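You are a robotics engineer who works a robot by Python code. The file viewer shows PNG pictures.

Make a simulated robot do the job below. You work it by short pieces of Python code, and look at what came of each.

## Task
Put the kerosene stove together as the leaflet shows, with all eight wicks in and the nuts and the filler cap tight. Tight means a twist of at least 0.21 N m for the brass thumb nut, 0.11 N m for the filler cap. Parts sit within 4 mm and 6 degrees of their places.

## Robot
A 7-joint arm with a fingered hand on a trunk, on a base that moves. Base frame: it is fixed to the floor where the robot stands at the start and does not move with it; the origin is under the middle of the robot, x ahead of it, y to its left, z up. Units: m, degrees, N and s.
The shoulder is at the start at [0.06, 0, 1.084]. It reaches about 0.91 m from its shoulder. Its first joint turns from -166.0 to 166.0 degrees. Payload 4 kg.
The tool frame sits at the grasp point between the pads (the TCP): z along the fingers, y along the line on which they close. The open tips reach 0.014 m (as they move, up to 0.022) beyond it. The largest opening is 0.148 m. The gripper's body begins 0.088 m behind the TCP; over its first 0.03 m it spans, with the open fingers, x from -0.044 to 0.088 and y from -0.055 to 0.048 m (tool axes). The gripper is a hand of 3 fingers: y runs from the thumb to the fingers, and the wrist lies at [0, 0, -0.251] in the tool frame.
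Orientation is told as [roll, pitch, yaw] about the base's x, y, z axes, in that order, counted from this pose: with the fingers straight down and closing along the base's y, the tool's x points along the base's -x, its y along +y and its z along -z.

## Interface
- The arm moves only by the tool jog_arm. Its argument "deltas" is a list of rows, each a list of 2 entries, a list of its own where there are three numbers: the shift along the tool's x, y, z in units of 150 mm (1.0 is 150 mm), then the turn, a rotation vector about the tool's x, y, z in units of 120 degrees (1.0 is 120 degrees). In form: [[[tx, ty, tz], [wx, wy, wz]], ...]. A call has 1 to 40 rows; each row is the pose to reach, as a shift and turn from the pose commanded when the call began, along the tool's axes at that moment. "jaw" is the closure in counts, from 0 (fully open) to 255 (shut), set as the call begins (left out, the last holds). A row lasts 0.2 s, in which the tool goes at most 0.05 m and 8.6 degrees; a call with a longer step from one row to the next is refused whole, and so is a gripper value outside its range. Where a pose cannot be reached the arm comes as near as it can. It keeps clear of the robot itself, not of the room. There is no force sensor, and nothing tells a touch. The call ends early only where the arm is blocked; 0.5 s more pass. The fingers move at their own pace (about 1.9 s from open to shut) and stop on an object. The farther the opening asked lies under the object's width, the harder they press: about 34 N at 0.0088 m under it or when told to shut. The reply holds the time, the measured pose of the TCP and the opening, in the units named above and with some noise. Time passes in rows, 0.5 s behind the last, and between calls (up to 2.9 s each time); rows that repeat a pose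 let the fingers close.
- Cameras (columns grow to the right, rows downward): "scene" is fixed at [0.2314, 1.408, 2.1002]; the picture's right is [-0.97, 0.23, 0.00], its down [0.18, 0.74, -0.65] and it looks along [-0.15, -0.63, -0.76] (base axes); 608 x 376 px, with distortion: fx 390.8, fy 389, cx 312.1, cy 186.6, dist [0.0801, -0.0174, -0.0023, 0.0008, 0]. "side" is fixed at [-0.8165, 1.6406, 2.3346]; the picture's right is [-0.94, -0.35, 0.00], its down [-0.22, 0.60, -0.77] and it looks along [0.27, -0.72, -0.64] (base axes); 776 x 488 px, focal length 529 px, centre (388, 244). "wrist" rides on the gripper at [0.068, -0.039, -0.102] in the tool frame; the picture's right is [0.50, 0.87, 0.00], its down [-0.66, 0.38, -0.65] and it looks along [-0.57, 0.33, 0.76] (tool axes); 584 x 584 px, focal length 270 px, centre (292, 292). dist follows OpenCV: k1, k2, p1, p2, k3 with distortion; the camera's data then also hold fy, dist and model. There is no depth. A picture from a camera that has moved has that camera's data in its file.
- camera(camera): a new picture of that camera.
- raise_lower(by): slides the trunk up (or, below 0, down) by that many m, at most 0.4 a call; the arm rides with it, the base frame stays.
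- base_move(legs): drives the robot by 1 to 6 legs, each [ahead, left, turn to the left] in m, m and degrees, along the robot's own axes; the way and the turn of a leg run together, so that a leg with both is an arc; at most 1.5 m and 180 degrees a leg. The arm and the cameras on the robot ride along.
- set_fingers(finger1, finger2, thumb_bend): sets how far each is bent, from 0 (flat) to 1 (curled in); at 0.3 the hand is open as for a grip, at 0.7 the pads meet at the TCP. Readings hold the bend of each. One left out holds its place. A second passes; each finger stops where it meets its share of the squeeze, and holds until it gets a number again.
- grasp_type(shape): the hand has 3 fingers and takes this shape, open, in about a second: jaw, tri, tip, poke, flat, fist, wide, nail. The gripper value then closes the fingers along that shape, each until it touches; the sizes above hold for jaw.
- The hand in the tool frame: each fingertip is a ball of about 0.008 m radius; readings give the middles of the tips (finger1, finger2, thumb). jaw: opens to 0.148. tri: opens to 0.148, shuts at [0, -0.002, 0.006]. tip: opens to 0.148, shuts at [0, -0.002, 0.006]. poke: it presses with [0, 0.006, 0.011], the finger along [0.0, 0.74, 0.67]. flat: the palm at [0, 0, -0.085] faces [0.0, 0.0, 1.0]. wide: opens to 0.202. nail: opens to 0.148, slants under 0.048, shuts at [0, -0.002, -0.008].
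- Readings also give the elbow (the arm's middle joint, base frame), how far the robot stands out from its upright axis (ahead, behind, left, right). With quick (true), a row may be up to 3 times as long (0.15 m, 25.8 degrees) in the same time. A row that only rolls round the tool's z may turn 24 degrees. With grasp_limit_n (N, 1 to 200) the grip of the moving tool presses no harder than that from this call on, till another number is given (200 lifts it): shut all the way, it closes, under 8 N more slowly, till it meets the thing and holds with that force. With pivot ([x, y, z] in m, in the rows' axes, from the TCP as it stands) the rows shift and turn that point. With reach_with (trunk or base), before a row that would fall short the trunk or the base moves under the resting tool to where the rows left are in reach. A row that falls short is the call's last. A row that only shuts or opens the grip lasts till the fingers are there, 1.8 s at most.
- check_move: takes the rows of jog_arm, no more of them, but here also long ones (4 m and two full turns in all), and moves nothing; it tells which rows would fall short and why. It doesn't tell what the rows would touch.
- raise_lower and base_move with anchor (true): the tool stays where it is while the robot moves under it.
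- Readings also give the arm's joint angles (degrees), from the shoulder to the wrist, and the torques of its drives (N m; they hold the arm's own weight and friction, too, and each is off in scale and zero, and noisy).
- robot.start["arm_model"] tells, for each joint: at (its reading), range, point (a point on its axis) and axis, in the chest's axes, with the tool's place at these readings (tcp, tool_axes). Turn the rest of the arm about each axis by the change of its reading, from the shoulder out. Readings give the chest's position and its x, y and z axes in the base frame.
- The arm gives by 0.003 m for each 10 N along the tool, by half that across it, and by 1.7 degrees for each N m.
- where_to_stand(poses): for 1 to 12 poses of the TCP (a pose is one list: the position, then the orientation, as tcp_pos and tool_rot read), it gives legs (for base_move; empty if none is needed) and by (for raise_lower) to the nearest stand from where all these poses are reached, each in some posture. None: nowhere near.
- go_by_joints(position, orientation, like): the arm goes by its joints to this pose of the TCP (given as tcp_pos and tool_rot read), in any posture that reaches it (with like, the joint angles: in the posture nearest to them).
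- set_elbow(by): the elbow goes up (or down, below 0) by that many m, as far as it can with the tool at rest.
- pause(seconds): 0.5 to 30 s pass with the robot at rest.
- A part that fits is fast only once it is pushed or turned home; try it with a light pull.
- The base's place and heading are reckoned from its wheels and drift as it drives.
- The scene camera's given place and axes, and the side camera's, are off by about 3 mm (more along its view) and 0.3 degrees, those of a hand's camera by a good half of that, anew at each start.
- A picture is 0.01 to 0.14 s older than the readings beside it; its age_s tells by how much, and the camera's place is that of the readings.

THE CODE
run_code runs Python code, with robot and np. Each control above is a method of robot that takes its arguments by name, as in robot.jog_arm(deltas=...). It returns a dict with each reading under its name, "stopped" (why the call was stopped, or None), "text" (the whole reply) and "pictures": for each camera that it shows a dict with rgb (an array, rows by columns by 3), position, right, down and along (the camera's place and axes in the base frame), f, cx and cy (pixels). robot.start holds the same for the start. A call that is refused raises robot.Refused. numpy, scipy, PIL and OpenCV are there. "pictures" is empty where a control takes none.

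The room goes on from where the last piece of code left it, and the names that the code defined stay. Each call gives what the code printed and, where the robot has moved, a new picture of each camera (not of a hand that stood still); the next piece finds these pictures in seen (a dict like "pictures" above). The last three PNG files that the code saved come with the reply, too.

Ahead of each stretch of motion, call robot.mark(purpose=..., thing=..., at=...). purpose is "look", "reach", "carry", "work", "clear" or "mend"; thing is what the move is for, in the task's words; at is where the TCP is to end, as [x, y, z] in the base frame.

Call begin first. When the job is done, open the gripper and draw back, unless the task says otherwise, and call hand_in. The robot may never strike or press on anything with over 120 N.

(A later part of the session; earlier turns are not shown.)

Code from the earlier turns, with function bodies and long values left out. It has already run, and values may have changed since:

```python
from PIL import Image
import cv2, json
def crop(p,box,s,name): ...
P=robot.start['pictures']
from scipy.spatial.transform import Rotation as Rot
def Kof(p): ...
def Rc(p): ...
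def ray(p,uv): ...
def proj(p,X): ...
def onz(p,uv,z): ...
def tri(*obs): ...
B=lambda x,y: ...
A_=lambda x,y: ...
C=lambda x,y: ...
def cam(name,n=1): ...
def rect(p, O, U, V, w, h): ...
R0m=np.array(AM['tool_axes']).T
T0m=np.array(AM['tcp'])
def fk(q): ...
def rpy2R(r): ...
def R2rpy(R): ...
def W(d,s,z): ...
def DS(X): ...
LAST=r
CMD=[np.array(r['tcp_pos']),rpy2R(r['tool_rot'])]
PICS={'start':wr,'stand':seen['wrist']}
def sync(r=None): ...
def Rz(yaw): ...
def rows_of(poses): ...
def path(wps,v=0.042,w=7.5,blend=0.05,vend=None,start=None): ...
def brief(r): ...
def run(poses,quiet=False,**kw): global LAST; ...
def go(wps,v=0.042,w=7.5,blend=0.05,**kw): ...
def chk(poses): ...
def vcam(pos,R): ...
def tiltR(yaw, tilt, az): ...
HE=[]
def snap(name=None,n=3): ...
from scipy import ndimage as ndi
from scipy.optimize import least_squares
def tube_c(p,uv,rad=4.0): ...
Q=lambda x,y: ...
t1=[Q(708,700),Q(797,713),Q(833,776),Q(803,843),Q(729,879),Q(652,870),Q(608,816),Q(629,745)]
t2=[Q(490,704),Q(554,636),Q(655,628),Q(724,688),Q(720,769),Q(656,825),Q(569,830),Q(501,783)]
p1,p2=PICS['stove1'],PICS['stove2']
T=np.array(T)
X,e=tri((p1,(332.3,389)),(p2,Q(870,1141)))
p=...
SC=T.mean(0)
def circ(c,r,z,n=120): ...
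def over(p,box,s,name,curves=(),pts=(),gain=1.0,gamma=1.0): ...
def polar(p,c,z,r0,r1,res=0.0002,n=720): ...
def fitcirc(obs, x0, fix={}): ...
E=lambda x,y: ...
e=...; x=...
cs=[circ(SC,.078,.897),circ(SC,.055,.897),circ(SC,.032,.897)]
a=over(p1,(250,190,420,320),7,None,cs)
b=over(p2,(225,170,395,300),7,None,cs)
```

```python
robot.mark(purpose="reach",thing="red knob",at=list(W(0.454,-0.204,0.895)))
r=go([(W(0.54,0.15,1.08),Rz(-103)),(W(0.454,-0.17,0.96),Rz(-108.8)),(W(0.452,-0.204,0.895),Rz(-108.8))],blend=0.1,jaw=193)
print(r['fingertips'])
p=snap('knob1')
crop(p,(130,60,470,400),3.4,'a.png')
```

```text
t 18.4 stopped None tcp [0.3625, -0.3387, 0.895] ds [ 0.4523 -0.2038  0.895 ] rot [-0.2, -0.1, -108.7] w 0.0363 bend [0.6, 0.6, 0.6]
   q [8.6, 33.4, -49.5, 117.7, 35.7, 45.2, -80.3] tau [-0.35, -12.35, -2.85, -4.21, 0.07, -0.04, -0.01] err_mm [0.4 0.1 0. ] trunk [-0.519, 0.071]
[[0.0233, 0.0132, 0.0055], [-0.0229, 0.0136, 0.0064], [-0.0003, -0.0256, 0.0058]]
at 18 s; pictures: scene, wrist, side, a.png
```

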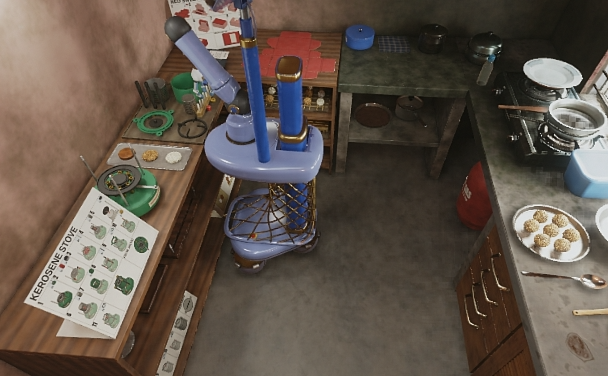

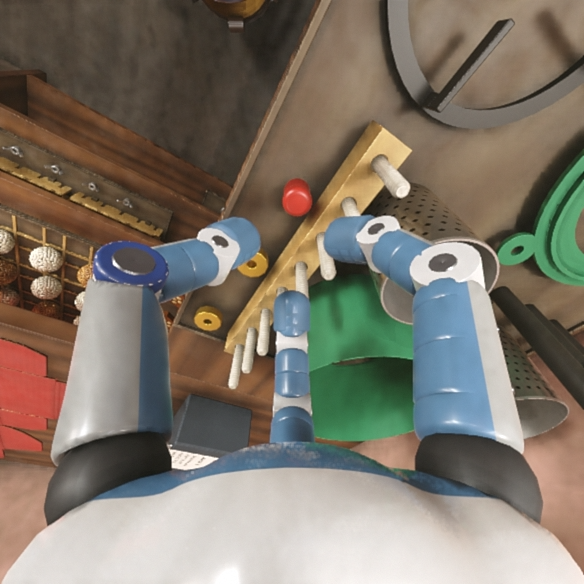

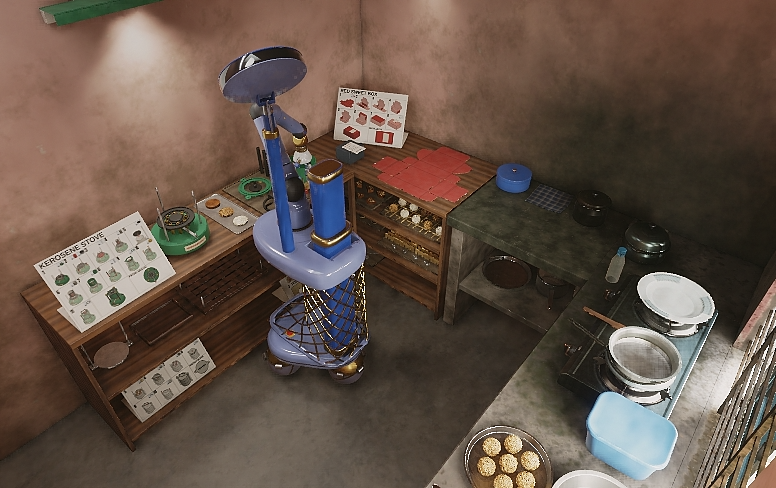

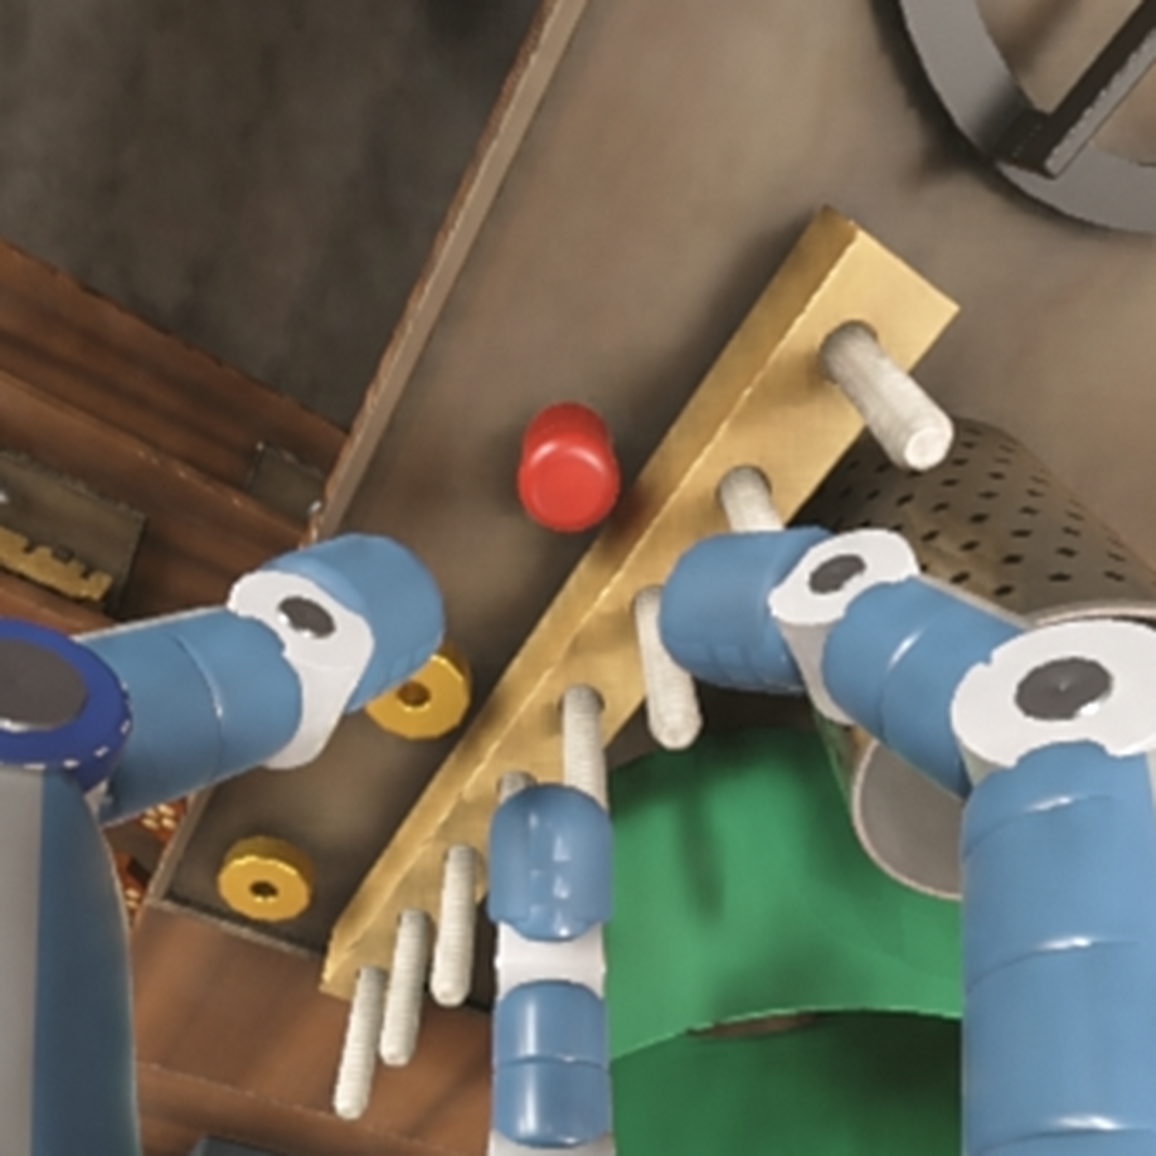

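```python
cps=[p['read'][1].T@(p['position']-p['read'][0]) for p in HE]; print(np.array(cps))
CP=np.array([0.0682,-0.0394,-0.1024])
xr=np.array([.5,np.sqrt(3)/2,0]); al=np.array([-CP[0],-CP[1],-CP[2]]); al/=np.linalg.norm(al); print(al,np.cross(al,xr))
for p in HE: print(Rc(p)@p['read'][1])
tc=dict(position=CP,right=xr,down=np.cross(al,xr),along=al,f=270.,cx=292.,cy=292.)
u1=np.array([np.sqrt(3)/2,.5,0]); n1=np.array([.5,-np.sqrt(3)/2,0])
def fpl(uv,off=0.0095):
    o,v=ray(tc,uv); t=(off-o@n1)/(v@n1); X=o+t*v; return np.array([X@u1,X[2]])
print('closed',fpl(Q(836,573)+np.array([0,30])),fpl(Q(1064,688)+np.array([0,30])),'open',fpl((488,186)),fpl((511,255)))
for t in LAST['fingertips']: print(proj(tc,t))
G=lambda x,y:(130+x/3.4,60+y/3.4)
M=lambda x,y:(100+x/3,y/3)
pk,pm=PICS['knob1'],PICS['mat1']
for n,a,b in [('knob',G(568,484),M(565,284)),('w8',G(925,442),M(703,404)),('w6',G(676,726),M(533,402)),('w3',G(451,990),M(274,396)),('w2',G(396,1050),M(186,394)),('w1',G(349,1104),M(98,392)),
 ('rack c1',G(858,226),M(733,346)),('rack c2',G(958,308),M(726,413)),('rack c3',G(322,985),M(97,336)),('rackb',G(826,205),M(712,338)),('n1',G(264,889),M(138,235)),('n2',G(414,692),M(383,267)),('w8b',G(849,345),M(694,381))]:
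    X,e=tri((pk,a),(pm,b)); print(n,DS(X),e)
crop(pk,(270,165,325,225),16,'a.png')
```

```text
[[ 0.067  -0.0398 -0.1029]
 [ 0.0677 -0.0376 -0.1039]
 [ 0.0674 -0.0386 -0.1013]]
[-0.5279  0.305   0.7926] [-0.6865  0.3963 -0.6097]
[[ 0.4991  0.8665 -0.0007]
 [-0.656   0.3773 -0.6536]
 [-0.5661  0.3267  0.7568]]
[[ 0.4992  0.8665  0.0016]
 [-0.6555  0.3788 -0.6533]
 [-0.5667  0.325   0.7571]]
[[ 0.499   0.8666  0.0017]
 [-0.656   0.379  -0.6527]
 [-0.5663  0.3246  0.7576]]
closed [0.0458 0.0029] [ 0.0572 -0.0335] open [ 0.0847 -0.0049] [ 0.071  -0.0411]
[[341.7723 261.575 ]]
[[292.6044 322.8717]]
[[244.2464 263.1541]]
knob [ 0.455  -0.2038  0.8038] [0.0009, 0.0009]
w8 [ 0.4857 -0.1531  0.8588] [0.0013, 0.0013]
w6 [ 0.4851 -0.2151  0.8574] [0.0007, 0.0007]
w3 [ 0.4832 -0.308   0.8586] [0.0009, 0.0009]
w2 [ 0.4827 -0.3399  0.8576] [0.0008, 0.0008]
w1 [ 0.482  -0.3713  0.8576] [0.0007, 0.0007]
rack c1 [ 0.4743 -0.1367  0.8094] [0.0009, 0.0009]
rack c2 [ 0.4967 -0.1375  0.815 ] [0.001, 0.001]
rack c3 [ 0.471  -0.3896  0.8084] [0.0005, 0.0005]
rackb [ 0.4778 -0.1384  0.7692] [0.0026, 0.0026]
n1 [ 0.4404 -0.3668  0.7978] [0.0009, 0.0009]
n2 [ 0.4503 -0.2751  0.7964] [0.0009, 0.0009]
w8b [ 0.4857 -0.1517  0.8115] [0.0005, 0.0005]
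at 18 s; pictures: a.png
```

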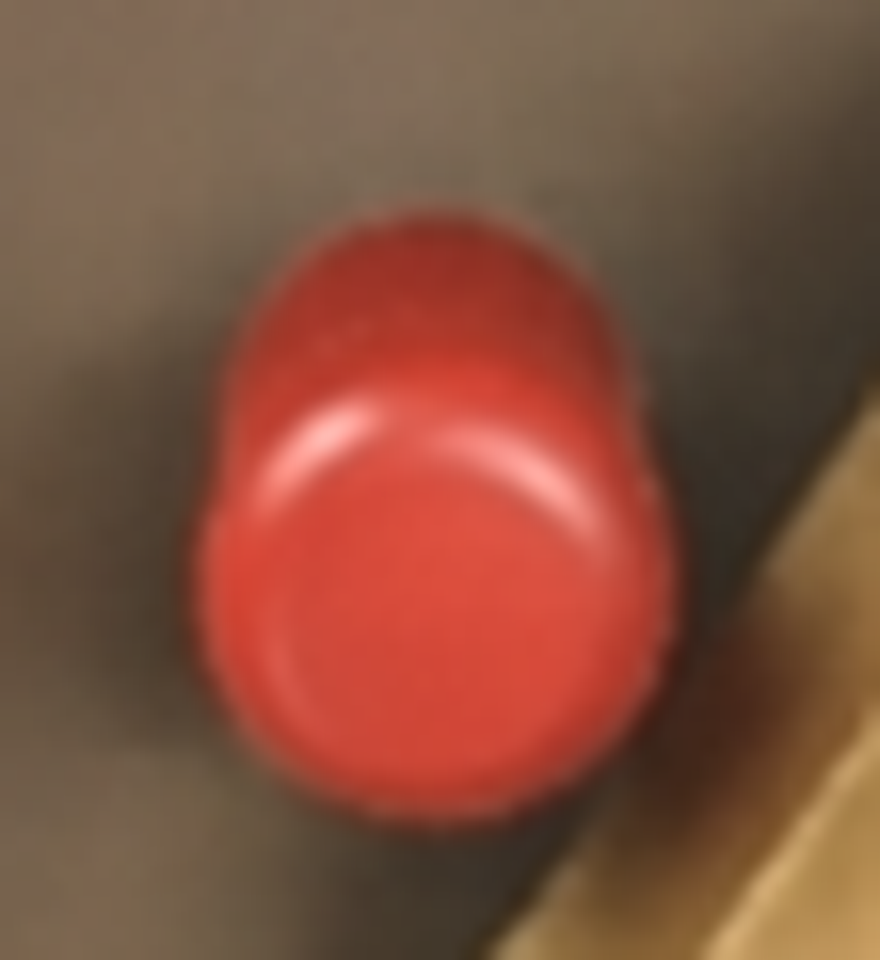

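```python
# start picture was taken at a known pose
CR=Rc(P['wrist'])@R0m; print(CR)
CP=R0m.T@(P['wrist']['position']-(T0m+np.array([0,0,1.0842]))); print(CP)
e=np.arctan2(np.hypot(*CR[2,:2]),CR[2,2]); print(np.degrees(e))
xr=np.array([.5,np.sqrt(3)/2,0]); al=np.array([-np.sin(e)*np.sqrt(3)/2,np.sin(e)*.5,np.cos(e)])
print(al,np.mean([Rc(p)@p['read'][1] for p in HE],0))
CR=np.array([xr,np.cross(al,xr),al]); CR=0.5*(CR+Rc(P['wrist'])@R0m); U,_,V_=np.linalg.svd(CR); CR=U@V_
CP=np.array([0.0680,-0.0393,-0.1024])
tc=dict(position=CP,right=CR[0],down=CR[1],along=CR[2],f=270.,cx=292.,cy=292.)
def actual(p):
    R=Rc(p).T@CR; return p['position']-R@CP,R
for off in(0.008,0.0095): print('closed',fpl(G(836,573),off),fpl(G(1064,688),off),'open',fpl((488,186),off),fpl((511,255),off))
def intool(p):
    d=dict(tc); d['rgb']=p['rgb']; return d
def ball(c,r,cam):
    v=np.array(c)-cam['position']; v/=np.linalg.norm(v); a=np.cross(v,[0,0,1.]);a/=np.linalg.norm(a);b=np.cross(v,a); t=np.linspace(0,2*np.pi,60)[:,None]
    return np.array(c)+r*(np.cos(t)*a+np.sin(t)*b)
tp=[[0.0226,0.01305,0.006],[-0.0226,0.01305,0.006],[0,-0.0261,0.006]]
over(intool(pk),(170,190,420,400),5,'a.png',[ball(t,.008,tc) for t in tp])
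K=np.r_[onz(pk,(270+436/16,165+590/16),0.801)]; print(DS(K))
over(pk,(270,165,325,225),14,'b.png',[circ(K,.0105,.801),circ(K,.010,.780),circ(K,.0075,.8045)])
over(pm,(270,70,310,115),18,'c.png',[circ(K,.0105,.801),circ(K,.010,.780),circ(K,.0075,.8045)])
```

```text
[[ 0.4985  0.8669 -0.0006]
 [-0.6566  0.3771 -0.6532]
 [-0.5661  0.326   0.7572]]
[ 0.0682 -0.0396 -0.1024]
40.78369782732547
[-0.5657  0.3266  0.7572] [[ 0.4991  0.8666  0.0009]
 [-0.6559  0.3784 -0.6532]
 [-0.5664  0.3254  0.7572]]
closed [ 0.0425 -0.006 ] [ 0.0547 -0.0381] open [ 0.0795 -0.0118] [ 0.0683 -0.0448]
closed [ 0.0425 -0.0084] [ 0.0543 -0.0397] open [ 0.0785 -0.0141] [ 0.0676 -0.0462]
[ 0.4565 -0.2041  0.801 ]
at 18 s; pictures: a.png, b.png, c.png
```

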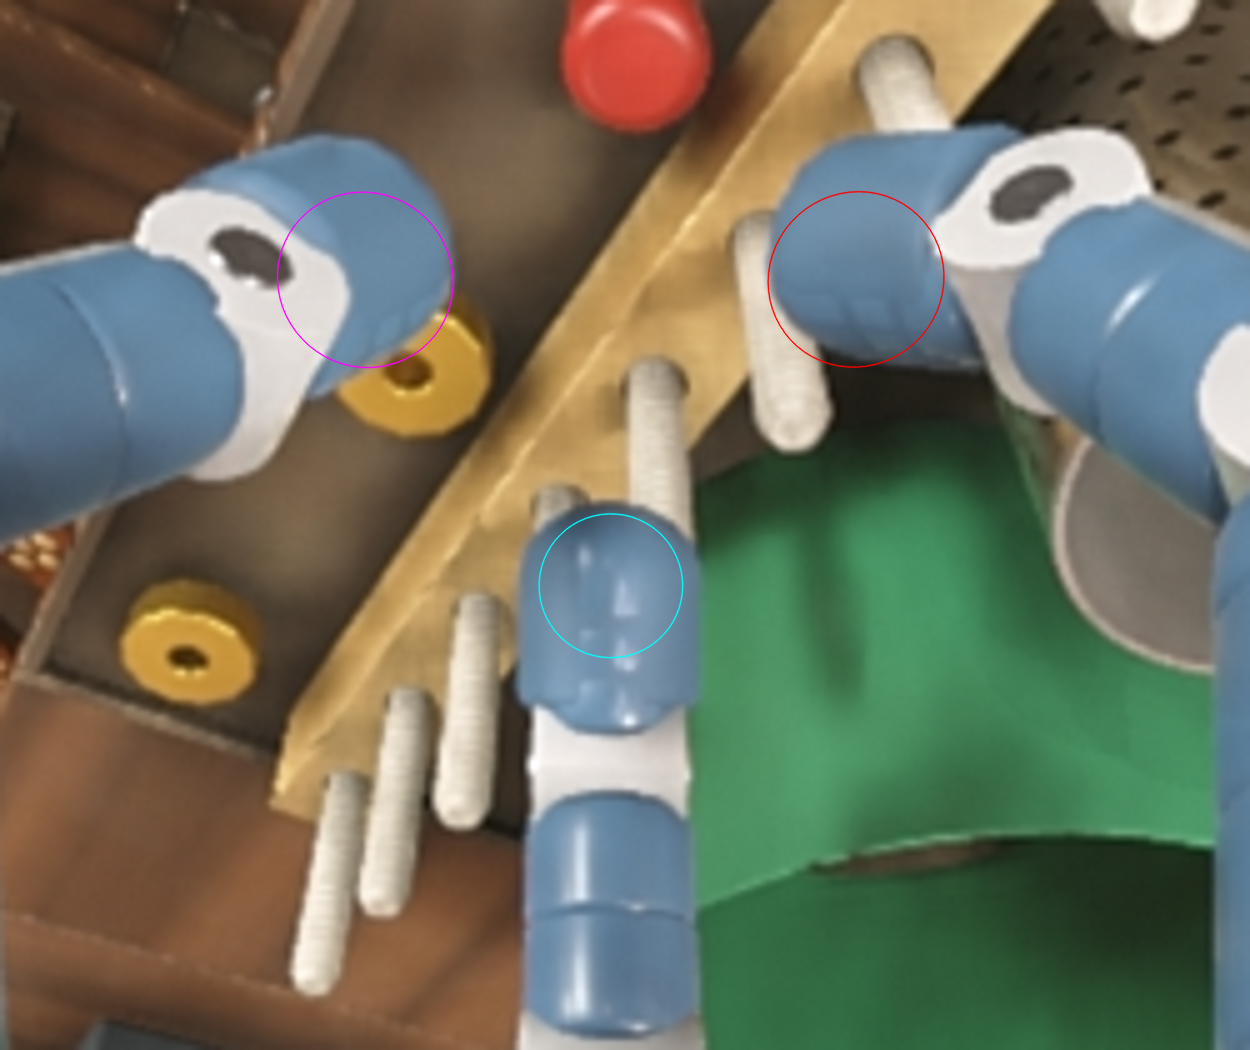

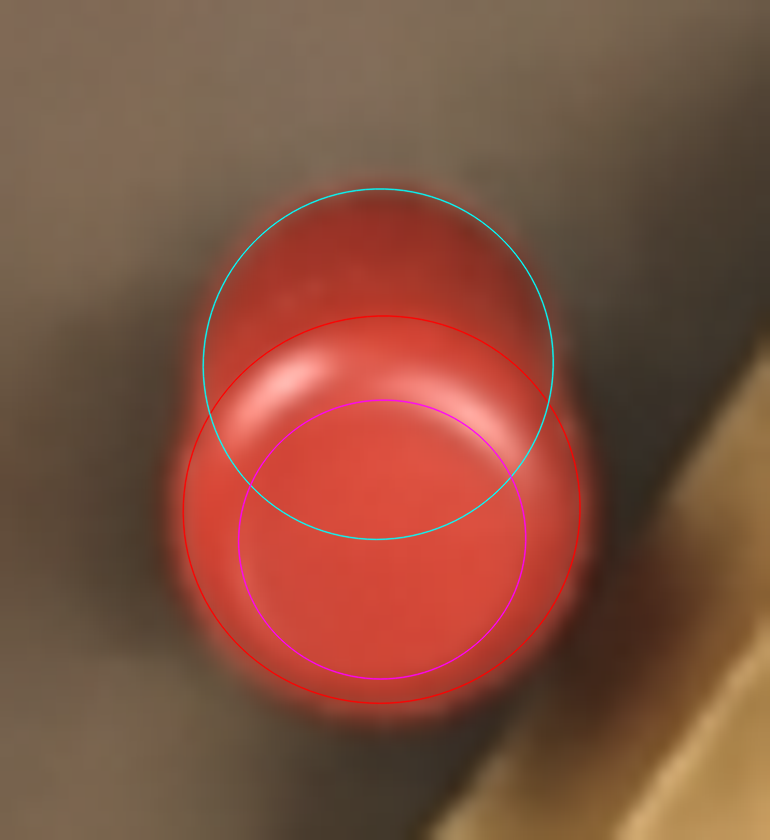

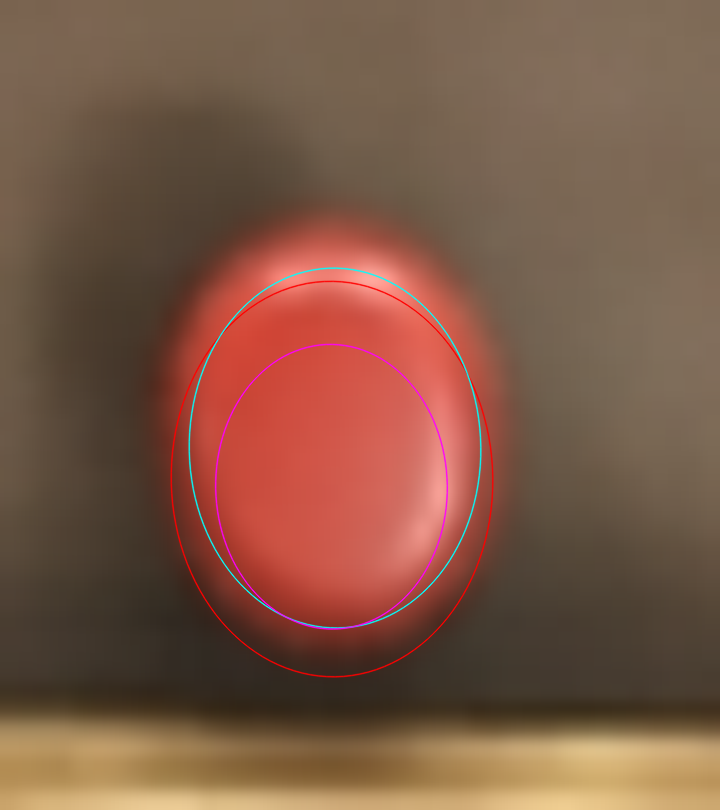

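```python
def fing(rho,par,zt=0.006):
    r0,z0,L1,L2,L3,k=par
    def pts(x):
        a=np.array([x[0],x[0]-x[1],x[0]-x[1]*(1+k)]); d=np.stack([np.sin(a),np.cos(a)],1)*np.array([L1,L2,L3])[:,None]
        return np.vstack([[r0,z0],[r0,z0]+np.cumsum(d,0)])
    s=least_squares(lambda x:(pts(x)[-1]-[rho,zt])*1000,[.3,.6]); return pts(s.x)
def ff(par):
    a=fing(.082,par);b=fing(.0261,par)
    return np.r_[a[1]-[.0678,-.046],a[2]-[.0787,-.0138],b[1]-[.0544,-.0394],b[2]-[.0425,-.008],0.2*(par[0]-.037),0.2*(par[1]+.096)]*1000
s=least_squares(ff,[.037,-.096,.058,.034,.021,.76],x_scale=[.01]*5+[1],diff_step=1e-3);FP=s.x;print(FP,s.fun)
for rho in(.008,.012,.016,.02,.026,.04,.06,.082): print(rho,fing(rho,FP).round(4).tolist())
FD=np.array([[np.sqrt(3)/2,.5,0],[-np.sqrt(3)/2,.5,0],[0,-1,0]])
import functools
@functools.lru_cache(None)
def fpts(rho):
    j=fing(rho,FP); return np.vstack([np.linspace(j[i],j[i+1],n,endpoint=(i==2)) for i,n in enumerate((12,8,7))])
def hand(pos,R,rhos):
    """sphere cloud (xyz,r) of the hand in the base frame"""
    if np.isscalar(rhos): rhos=[rhos]*3
    out=[]
    for u,rho in zip(FD,rhos):
        q=fpts(round(rho,4)); X=q[:,:1]*u+q[:,1:]*np.array([0,0,1.]); out.append(np.c_[X,np.r_[np.full(12,.0115),np.full(8,.0105),np.linspace(.0105,.0085,7)]])
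    a=np.linspace(0,2*np.pi,24,endpoint=False)
    for z in(-.098,-.115,-.13): out.append(np.c_[.04*np.cos(a),.04*np.sin(a),np.full(24,z),np.full(24,.01)])
    out.append([[.071,-.041,-.108,.018]])
    H=np.vstack(out); return np.c_[H[:,:3]@R.T+pos,H[:,3]]
def dcyl(H,c,r,z0,z1):
    dr=np.linalg.norm(H[:,:2]-np.array(c)[:2],axis=1)-r; dz=np.maximum(z0-H[:,2],H[:,2]-z1)
    d=np.where((dr<0)&(dz<0),np.maximum(dr,dz),np.hypot(np.maximum(dr,0),np.maximum(dz,0)))-H[:,3]; return d.min()
def dbox(H,lo,hi):
    X=DS(H[:,:3]); q=np.maximum(np.array(lo)-X,X-np.array(hi)); return (np.linalg.norm(np.maximum(q,0),axis=1)+np.minimum(q.max(1),0)-H[:,3]).min()
print('tray corner',[ (DS(X),e) for X,e in [tri((pk,G(143,908)),(pm,M(17,126))),tri((pk,G(166,897)),(pm,M(40,145)))]])
for z in (0.78,0.785,0.79): print(z,DS(onz(pk,G(480,150),z)),DS(onz(pk,G(505,150),z)),DS(onz(pm,M(560,138),z)),DS(onz(pm,M(560,152),z)))
WK=[W(0.4857-0.0005*(7-i),-0.1528-0.0312*(7-i),0.858) for i in range(8)]
KN=W(0.4555,-0.2041,0.797)
for tilt,off,rho in[(0,0,.0215),(10,.006,.0238),(15,.004,.023),(15,.008,.0245),(20,.004,.023),(20,.008,.0245),(15,0,.0215),(20,0,.0215)]:
    R=tiltR(-108.8,tilt,-18.8); ctr=KN+np.array([0,0,.001])-R@(-FD[2])*off; pos=ctr-R[:,2]*.006
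    H=hand(pos,R,rho)
    print(tilt,off,'rack',round(dbox(H,[.4735,-.39,.78],[.497,-.137,.811]),4),'wick',round(min(dcyl(H,w,.004,.8,.858) for w in WK),4),'rim',round(dbox(H,[.418,-.4,.77],[.424,0,.787]),4),'floor',round((H[:,2]-H[:,3]).min(),4),'tips z',H[[26,53,80],2])
```

```text
[ 0.0338 -0.0948  0.0592  0.0337  0.0208  0.6541] [-0.0105 -0.3257  0.1325 -0.7326 -0.4756  0.2749 -0.8627  0.2083 -0.6354  0.244 ]
0.008 [[0.0338, -0.0948], [0.0409, -0.036], [0.0245, -0.0066], [0.008, 0.006]]
0.012 [[0.0338, -0.0948], [0.0441, -0.0365], [0.0284, -0.0067], [0.012, 0.006]]
0.016 [[0.0338, -0.0948], [0.0471, -0.0371], [0.0323, -0.0069], [0.016, 0.006]]
0.02 [[0.0338, -0.0948], [0.0499, -0.0378], [0.0361, -0.0072], [0.02, 0.006]]
0.026 [[0.0338, -0.0948], [0.0539, -0.0391], [0.0415, -0.0078], [0.026, 0.006]]
0.04 [[0.0338, -0.0948], [0.0615, -0.0425], [0.0536, -0.0097], [0.04, 0.006]]
0.06 [[0.0338, -0.0948], [0.0683, -0.0467], [0.0683, -0.0131], [0.06, 0.006]]
0.082 [[0.0338, -0.0948], [0.0678, -0.0463], [0.0788, -0.0145], [0.082, 0.006]]
tray corner [(array([ 0.4096, -0.4019,  0.7926]), [0.0008, 0.0008]), (array([ 0.4147, -0.3977,  0.7886]), [0.0009, 0.0009])]
0.78 [ 0.4122 -0.1631  0.78  ] [ 0.4164 -0.1607  0.78  ] [ 0.4116 -0.2059  0.78  ] [ 0.4156 -0.206   0.78  ]
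0.785 [ 0.4123 -0.1625  0.785 ] [ 0.4164 -0.1601  0.785 ] [ 0.4118 -0.2059  0.785 ] [ 0.4157 -0.2059  0.785 ]
0.79 [ 0.4123 -0.1619  0.79  ] [ 0.4163 -0.1595  0.79  ] [ 0.4119 -0.2058  0.79  ] [ 0.4158 -0.2058  0.79  ]
0 0 rack -0.0102 wick -0.0115 rim 0.0063 floor 0.7895 tips z [0.798 0.798 0.798]
10 0.006 rack -0.0032 wick 0.0022 rim -0.0023 floor 0.7843 tips z [0.799  0.799  0.7928]
15 0.004 rack -0.0028 wick 0.0039 rim -0.0029 floor 0.7825 tips z [0.7999 0.7999 0.791 ]
15 0.008 rack -0.0001 wick 0.007 rim -0.0059 floor 0.7811 tips z [0.7991 0.7991 0.7896]
20 0.004 rack -0.0013 wick 0.0062 rim -0.005 floor 0.7803 tips z [0.8006 0.8006 0.7888]
20 0.008 rack 0.0015 wick 0.0087 rim -0.0077 floor 0.7784 tips z [0.7995 0.7995 0.7869]
15 0 rack -0.0055 wick 0.0007 rim 0.0003 floor 0.7839 tips z [0.8008 0.8008 0.7924]
20 0 rack -0.0038 wick 0.0036 rim -0.0022 floor 0.7821 tips z [0.8017 0.8017 0.7906]
at 18 s; pictures: none, as the robot has not moved
```

```python
ps=PICS['stand']
crop(ps,(110,140,350,360),5,'a.png')
crop(pm,(120,50,360,160),6,'b.png')
crop(pk,(180,100,430,400),4,'c.png')
```

```text
at 18 s; pictures: a.png, b.png, c.png
```

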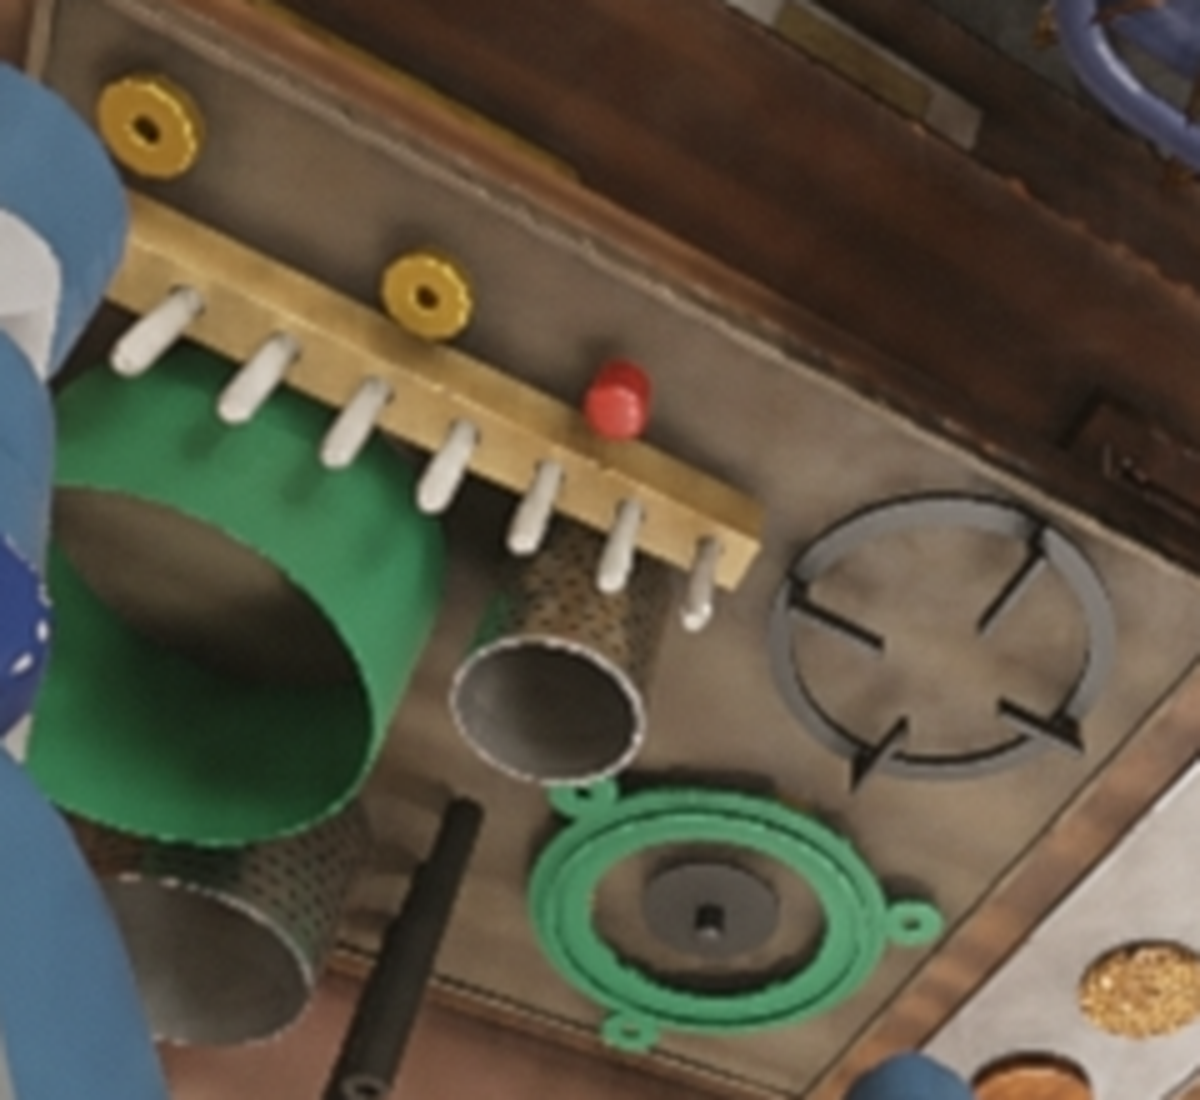

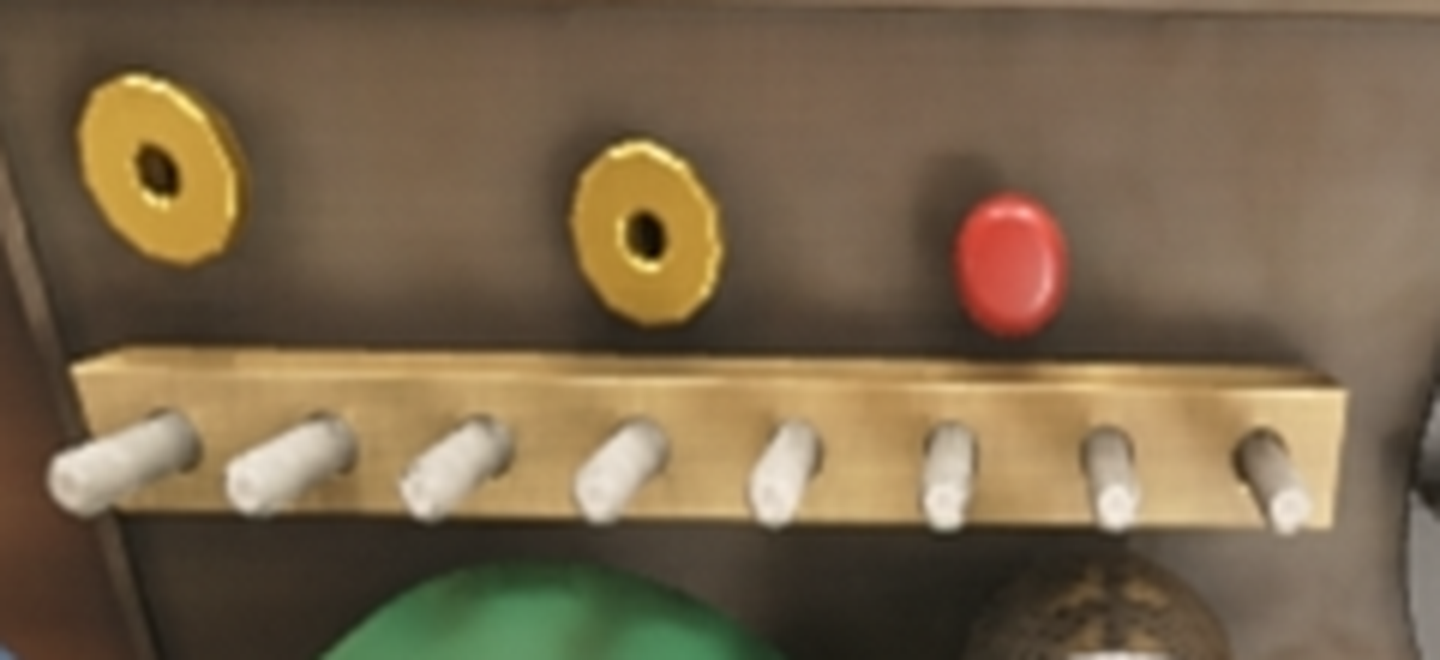

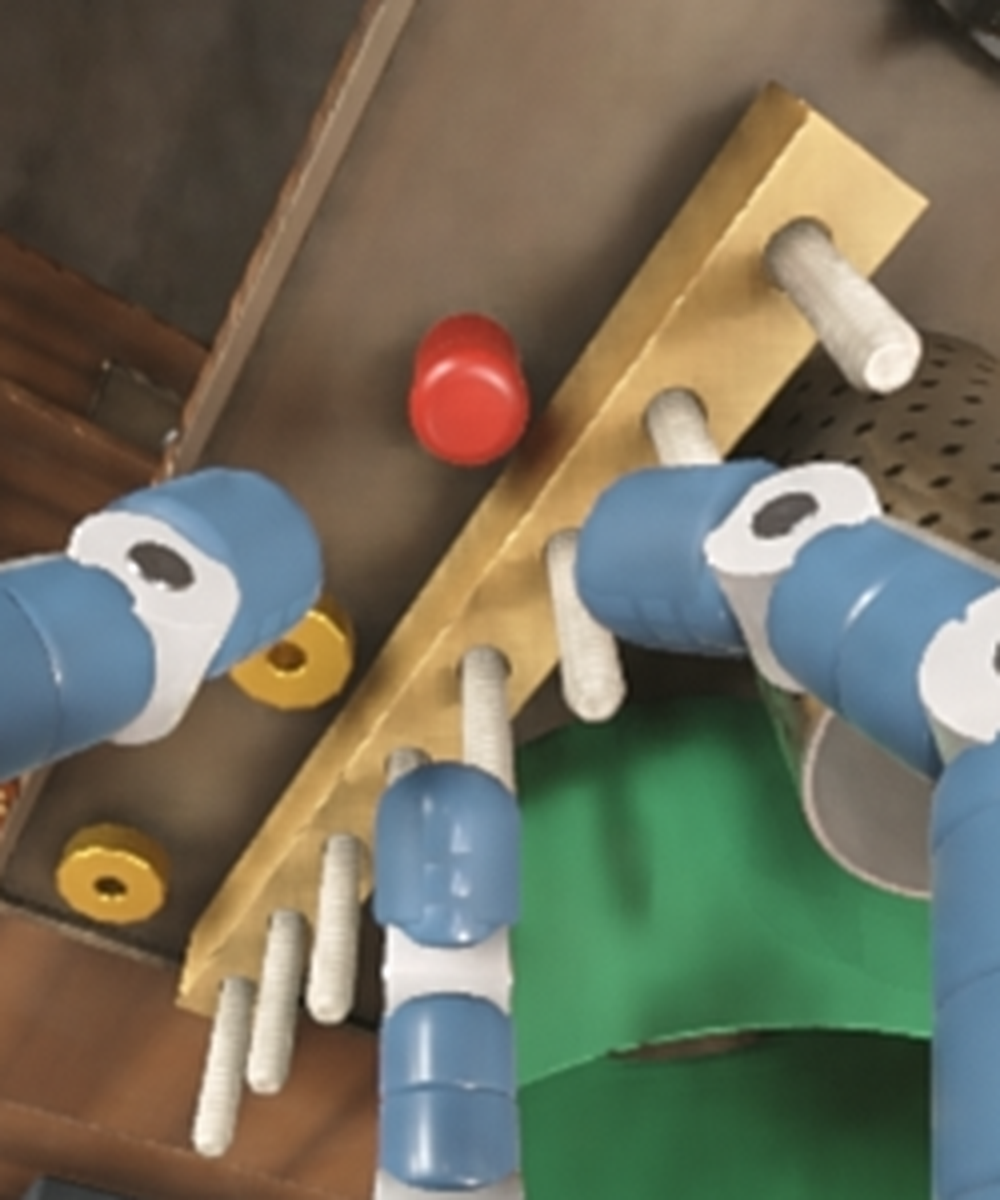

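```python
a_=lambda x,y:(110+x/5,140+y/5); b_=lambda x,y:(120+x/6,50+y/6); c_=lambda x,y:(180+x/4,100+y/4)
OBS={}  # name -> list of (picname,uv,sigma)
def ob(n,*l,s=.4):
    for pn,uv in l: OBS.setdefault(n,[]).append((pn,np.array(uv,float),s))
ob('n1',('stand',a_(146,129)),('mat1',b_(157,174)),('knob1',c_(110,886)))
ob('n2',('stand',a_(426,298)),('mat1',b_(645,236)),('knob1',c_(287,657)))
ob('c1',('stand',a_(760,547)),('mat1',b_(1347,390)),('knob1',c_(808,110)))
ob('c2',('stand',a_(732,591)),('mat1',b_(1331,528)),('knob1',c_(929,203)))
ob('c3',('mat1',b_(70,371)),('knob1',c_(176,1004)))
ob('cb',('stand',a_(768,503)),('mat1',b_(1305,367)),('knob1',c_(771,81)),s=.7)
ob('w8',('stand',a_(694,617)),('mat1',b_(1288,509)),('knob1',c_(890,365)))
ob('w6',('stand',a_(521,542)),('mat1',b_(943,507)),('knob1',c_(597,699)))
ob('w3',('stand',a_(231,410)),('mat1',b_(425,494)),('knob1',c_(329,1010)))
ob('w2',('stand',a_(126,361)),('mat1',b_(250,490)),('knob1',c_(264,1080)))
ob('w1',('mat1',b_(74,487)),('knob1',c_(210,1144)))
ob('knob',('stand',a_(615,412)),('mat1',b_(1008,268)),('knob1',c_(469,417)),s=.7)
ob('ear1',('stand',a_(585,793)),('mat1',M(671,702)),('knob1',(516.5,249.5)),s=.6)
ob('ear2',('stand',a_(912,923)),('mat1',M(986,705)))
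ob('ear3',('stand',a_(631,1032)),('mat1',M(780,905)))
for i,(a,b) in enumerate(zip(t1,t2)): ob('t%d'%i,('stove1',tube_c(p1,a)[0]),('stove2',tube_c(p2,b)[0]),s=.15)
ob('rodC',('stove1',Q(511,874)),('stove2',Q(288,1076)))
ob('rodA',('stove1',(332.3,389)),('stove2',Q(870,1141)),s=.6)
ob('peg',('stove1',(360+302/16,120+398/16)),('stove2',(195+237/16,140+350/16)),s=.3)
HEc=np.zeros(6)
def fix(p,h=None):
    h=HEc if h is None else h
    t,R=actual(p); Mx=Rot.from_rotvec(h[3:]).as_matrix()@CR; Mw=Mx@R.T
    d=dict(p); d.update(position=t+R@(CP+h[:3]),right=Mw[0],down=Mw[1],along=Mw[2],tcp=t,R=R); return d
def pj(p,X):
    c=np.array([p['right'],p['down'],p['along']])@(X-p['position']); return 292+270*c[:2]/c[2]
def ba(extra=None,verbose=True):
    names=[n for n in OBS if len(OBS[n])>1]; pn=sorted({o[0] for n in names for o in OBS[n]})
    X0=np.array([tri(*[(PICS[o[0]],o[1]) for o in OBS[n]])[0] for n in names])
    def f(x):
        h=x[:6]/1000; F={k:fix(PICS[k],h) for k in pn}; X=x[6:].reshape(-1,3)/1000
        r=[(pj(F[o[0]],X[i])-o[1])/o[2] for i,n in enumerate(names) for o in OBS[n]]
        r=np.r_[np.concatenate(r),h[:3]/.0017,h[3:]/np.radians(.2)]
        return r if extra is None else np.r_[r,extra(h,dict(zip(names,X)))]
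    s=least_squares(f,np.r_[np.zeros(6),X0.ravel()*1000],loss='soft_l1')
    cov=np.linalg.inv(s.jac.T@s.jac); h=s.x[:6]/1000
    if verbose: print('h mm',s.x[:3],'deg',np.degrees(h[3:]),'sd',np.sqrt(np.diag(cov))[:6],'rms',np.sqrt(np.mean(s.fun**2)))
    return h,dict(zip(names,s.x[6:].reshape(-1,3)/1000))
HEc,PTS=ba()
for n,X in PTS.items(): print(n,DS(X),[np.round(pj(fix(PICS[o[0]]),X)-o[1],1).tolist() for o in OBS[n]])
```

```text
h mm [-2.5601  0.4417 -0.155 ] deg [-0.0584 -0.2183  0.1184] sd [0.5832 0.8854 1.7099 1.7812 2.1323 1.4858] rms 0.6796086010795529
n1 [ 0.4427 -0.3661  0.8002] [[0.3, -0.3], [-0.0, -0.1], [0.2, 0.2]]
n2 [ 0.4519 -0.2749  0.8006] [[0.3, -0.2], [0.0, 0.1], [-0.1, 0.1]]
c1 [ 0.474  -0.1385  0.8154] [[0.4, -0.6], [-0.1, -0.4], [0.3, 0.2]]
c2 [ 0.4985 -0.1385  0.8148] [[0.4, 0.0], [-0.1, 0.0], [-0.0, 0.0]]
c3 [ 0.4724 -0.3885  0.8123] [[-0.1, -0.2], [0.3, 0.1]]
cb [ 0.4756 -0.1386  0.7835] [[-0.3, 0.0], [2.9, 1.1], [-0.6, -0.0]]
w8 [ 0.4866 -0.1542  0.8611] [[-0.0, 1.0], [-0.0, 0.1], [-0.1, -0.1]]
w6 [ 0.4866 -0.2164  0.8593] [[0.3, -0.1], [-0.3, -0.2], [0.2, 0.0]]
w3 [ 0.4849 -0.309   0.8605] [[0.7, 0.1], [-0.6, -0.0], [0.1, -0.0]]
w2 [ 0.4844 -0.3401  0.8599] [[0.6, -0.1], [-0.4, -0.1], [0.4, 0.1]]
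w1 [ 0.4839 -0.3708  0.8601] [[-0.1, -0.2], [0.3, 0.0]]
knob [ 0.4562 -0.2048  0.8091] [[-0.1, 0.5], [-0.1, 0.4], [-0.4, -0.3]]
ear1 [ 0.6382 -0.1484  0.7998] [[-0.2, -0.2], [-0.1, -0.1], [0.1, -0.0]]
ear2 [0.6386 0.0207 0.8016] [[0.2, 0.2], [-0.1, -0.1]]
ear3 [ 0.7854 -0.0653  0.8012] [[0.1, 0.1], [-0.1, -0.0]]
t0 [0.5937 0.3987 0.9026] [[0.0, -0.0], [0.0, 0.0]]
t1 [0.5939 0.4316 0.9024] [[-0.0, 0.0], [-0.0, -0.0]]
t2 [0.6174 0.4548 0.902 ] [[-0.0, 0.0], [-0.0, -0.0]]
t3 [0.6505 0.4548 0.902 ] [[-0.0, 0.1], [-0.0, -0.1]]
t4 [0.6737 0.4313 0.902 ] [[-0.0, 0.1], [-0.0, -0.1]]
t5 [0.6733 0.3984 0.9023] [[-0.0, 0.1], [-0.0, -0.1]]
t6 [0.6498 0.3752 0.9024] [[-0.0, 0.1], [-0.0, -0.1]]
t7 [0.6168 0.3754 0.9027] [[0.0, -0.0], [0.0, 0.0]]
rodC [0.5841 0.3306 1.0249] [[0.0, -0.0], [0.0, 0.0]]
rodA [0.7312 0.4148 1.0241] [[-0.1, 0.7], [-0.1, -0.5]]
peg [0.4952 0.4156 0.8834] [[0.1, -0.1], [0.1, 0.1]]
at 18 s; pictures: none, as the robot has not moved
```

```python
pk=fix(PICS['knob1']);pm=fix(PICS['mat1']);ps=fix(PICS['stand'])
K=PTS['knob']
a=over(pk,(275,170,320,220),10,None,[circ(K,.011,.805),circ(K,.010,.785),circ(K,.0075,.809)])
b=over(ps,(218,205,248,238),15,None,[circ(K,.011,.805),circ(K,.010,.785),circ(K,.0075,.809)])
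Image.fromarray(np.hstack([a[:495],b])).save('a.png')
WK=[W(0.4868-0.0004*(7-i),-0.1542-0.031*(7-i),0.860) for i in range(8)]
KN=W(0.4562,-0.2048,0.802)
for tilt,off in[(10,.008),(10,.010),(15,.006),(15,.008),(15,.010),(20,.008),(20,.010)]:
    rk=.0105+.008; rc=off/2+np.sqrt(rk**2-.75*off**2); 
    R=tiltR(-108.8,tilt,-18.8); ctr=KN-R@(-FD[2])*off; pos=ctr-R[:,2]*.006
    H=hand(pos,R,[rc+.003,rc+.003,rk-off+.003])
    print(tilt,off,round(rc,4),'rack',round(dbox(H,[.4738,-.39,.78],[.498,-.137,.814]),4),'wick',round(min(dcyl(H,w,.004,.8,.86) for w in WK),4),'rim',round(dbox(H,[.413,-.4,.77],[.418,0,.794]),4),'floor',round((H[:,2]-H[:,3]).min(),4),'tips',DS(H[[26,53,80],:3]).round(4).tolist())
```

```text
10 0.008 0.0212 rack -0.0016 wick 0.0048 rim 0.0019 floor 0.7898 tips [[0.4602, -0.1838, 0.8027], [0.4602, -0.2258, 0.8027], [0.435, -0.2048, 0.7983]]
10 0.01 0.0213 rack 0.0001 wick 0.0067 rim 0.0019 floor 0.7898 tips [[0.4583, -0.1838, 0.8024], [0.4583, -0.2258, 0.8024], [0.435, -0.2048, 0.7983]]
15 0.006 0.0208 rack -0.0014 wick 0.0062 rim -0.0008 floor 0.7879 tips [[0.4619, -0.1842, 0.8035], [0.4619, -0.2254, 0.8035], [0.4354, -0.2048, 0.7964]]
15 0.008 0.0212 rack -0.0001 wick 0.0079 rim -0.0009 floor 0.7879 tips [[0.4602, -0.1838, 0.8031], [0.4602, -0.2258, 0.8031], [0.4354, -0.2048, 0.7964]]
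15 0.01 0.0213 rack 0.0015 wick 0.0097 rim -0.001 floor 0.7879 tips [[0.4583, -0.1838, 0.8026], [0.4583, -0.2258, 0.8026], [0.4354, -0.2048, 0.7964]]
20 0.008 0.0212 rack 0.0015 wick 0.0096 rim -0.004 floor 0.7861 tips [[0.4601, -0.1838, 0.8034], [0.4601, -0.2258, 0.8034], [0.436, -0.2048, 0.7946]]
20 0.01 0.0213 rack 0.003 wick 0.0113 rim -0.0041 floor 0.7861 tips [[0.4582, -0.1838, 0.8027], [0.4582, -0.2258, 0.8027], [0.436, -0.2048, 0.7946]]
at 18 s; pictures: a.png
```

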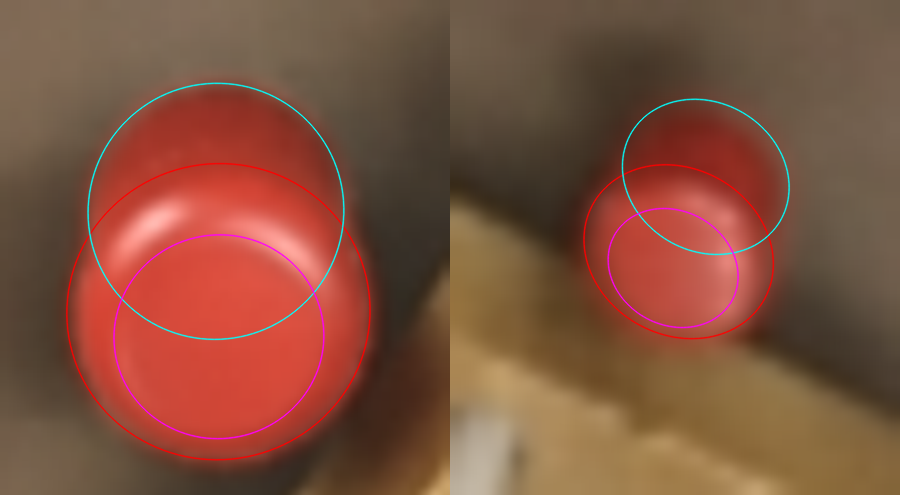

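```python
def bend(rho): return float(0.3+0.4*(0.082-rho)/0.074)
def cnt(w): return int(round(255*(1-w/0.148)))
def setf(**kw):
    global LAST
    r=robot.set_fingers(**kw); LAST=r; print(r['stopped'],'bend',r['bend'],'tips',r['fingertips'],'w',r['width']); return r
Rk=tiltR(-108.8,13,-18.8); off=.008
GK=KN-Rk@(-FD[2])*off-Rk[:,2]*.006
robot.mark(purpose="reach",thing="red knob",at=list(GK))
setf(finger1=bend(.024),finger2=bend(.024),thumb_bend=bend(.0135))
r=go([(GK+W(-.004,0,.07),Rk),(GK+W(0,0,.02),Rk)],v=.03)
p=fix(snap('knob2')); print('actual err',DS(p['tcp']-CMD[0]))
over(p,(200,180,400,380),5,'a.png',[circ(K,.0103,.805),circ(K,.010,.787),circ(K,.0075,.809)]+[ball(p['tcp']+p['R']@np.array(t),.008,p) for t in r['fingertips']])
```

```text
None bend [0.61, 0.61, 0.67] tips [[0.0219, 0.0125, 0.0063], [-0.022, 0.0118, 0.0061], [0.0001, -0.0151, 0.0054]] w 0.019
t 20.7 stopped None tcp [0.3565, -0.3378, 0.8248] ds [ 0.4463 -0.2049  0.8248] rot [12.7, 0.1, -108.7] w 0.0189 bend [0.61, 0.61, 0.67]
   q [30.8, 34.7, -29.7, 126.2, 62.9, 30.5, -112.7] tau [0.27, -12.91, -1.41, -2.93, 0.17, -0.01, -0.04] err_mm [-0.7  0.1 -1.2] trunk [-0.519, 0.071]
actual err [ 0.0001 -0.0018 -0.0016]
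at 21 s; pictures: scene, wrist, side, a.png
```

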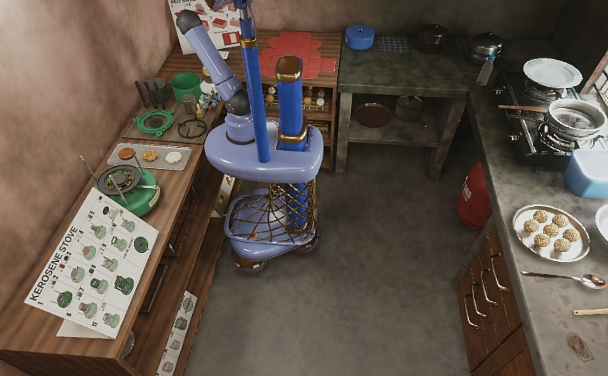

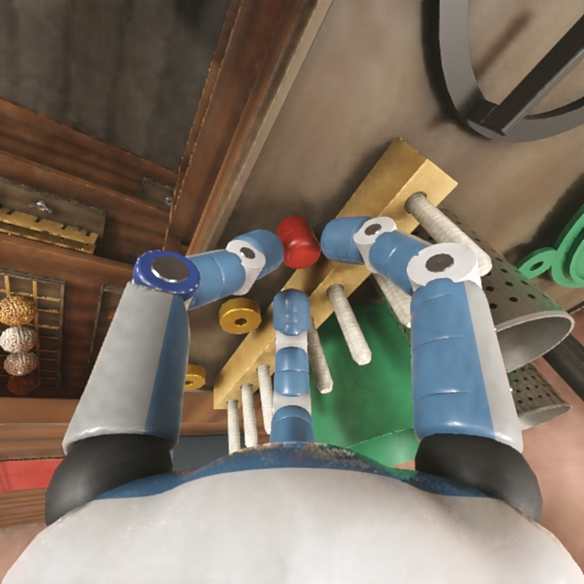

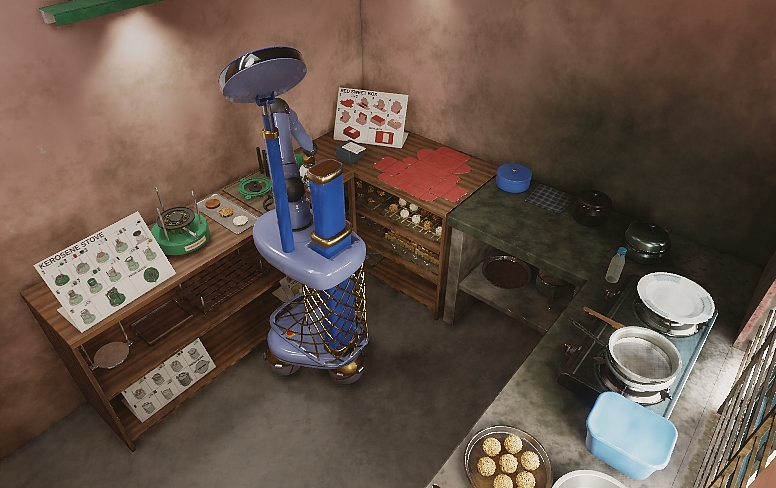

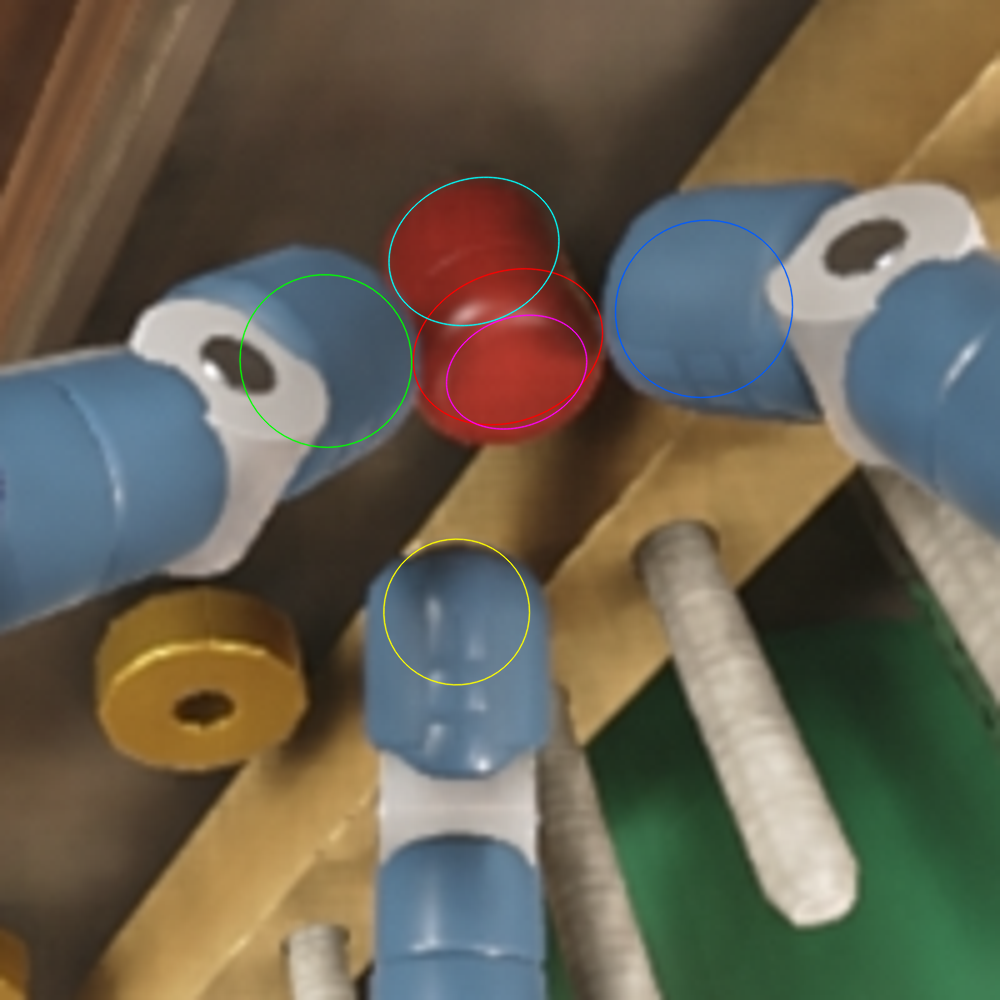

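```python
r=go([(GK+W(0,.0012,.002),Rk)],v=.012,grasp_limit_n=14)
p=fix(snap('knob3')); print('actual err',DS(p['tcp']-GK))
over(p,(200,180,400,380),5,'a.png',[circ(K,.0103,.806),circ(K,.010,.787),circ(K,.0075,.811)]+[ball(p['tcp']+p['R']@np.array(t),.008,p) for t in r['fingertips']])
```

```text
t 21.6 stopped None tcp [0.3561, -0.3365, 0.8077] ds [ 0.4455 -0.2038  0.8077] rot [12.7, 0.1, -108.7] w 0.0189 bend [0.61, 0.61, 0.67]
   q [32.0, 37.3, -28.1, 126.2, 67.9, 29.3, -117.4] tau [0.15, -13.36, -1.52, -3.05, 0.11, 0.04, -0.01] err_mm [-1.5  0.3 -0.3] trunk [-0.519, 0.071]
actual err [-0.001   0.0008  0.0015]
at 22 s; pictures: scene, wrist, side, a.png
```

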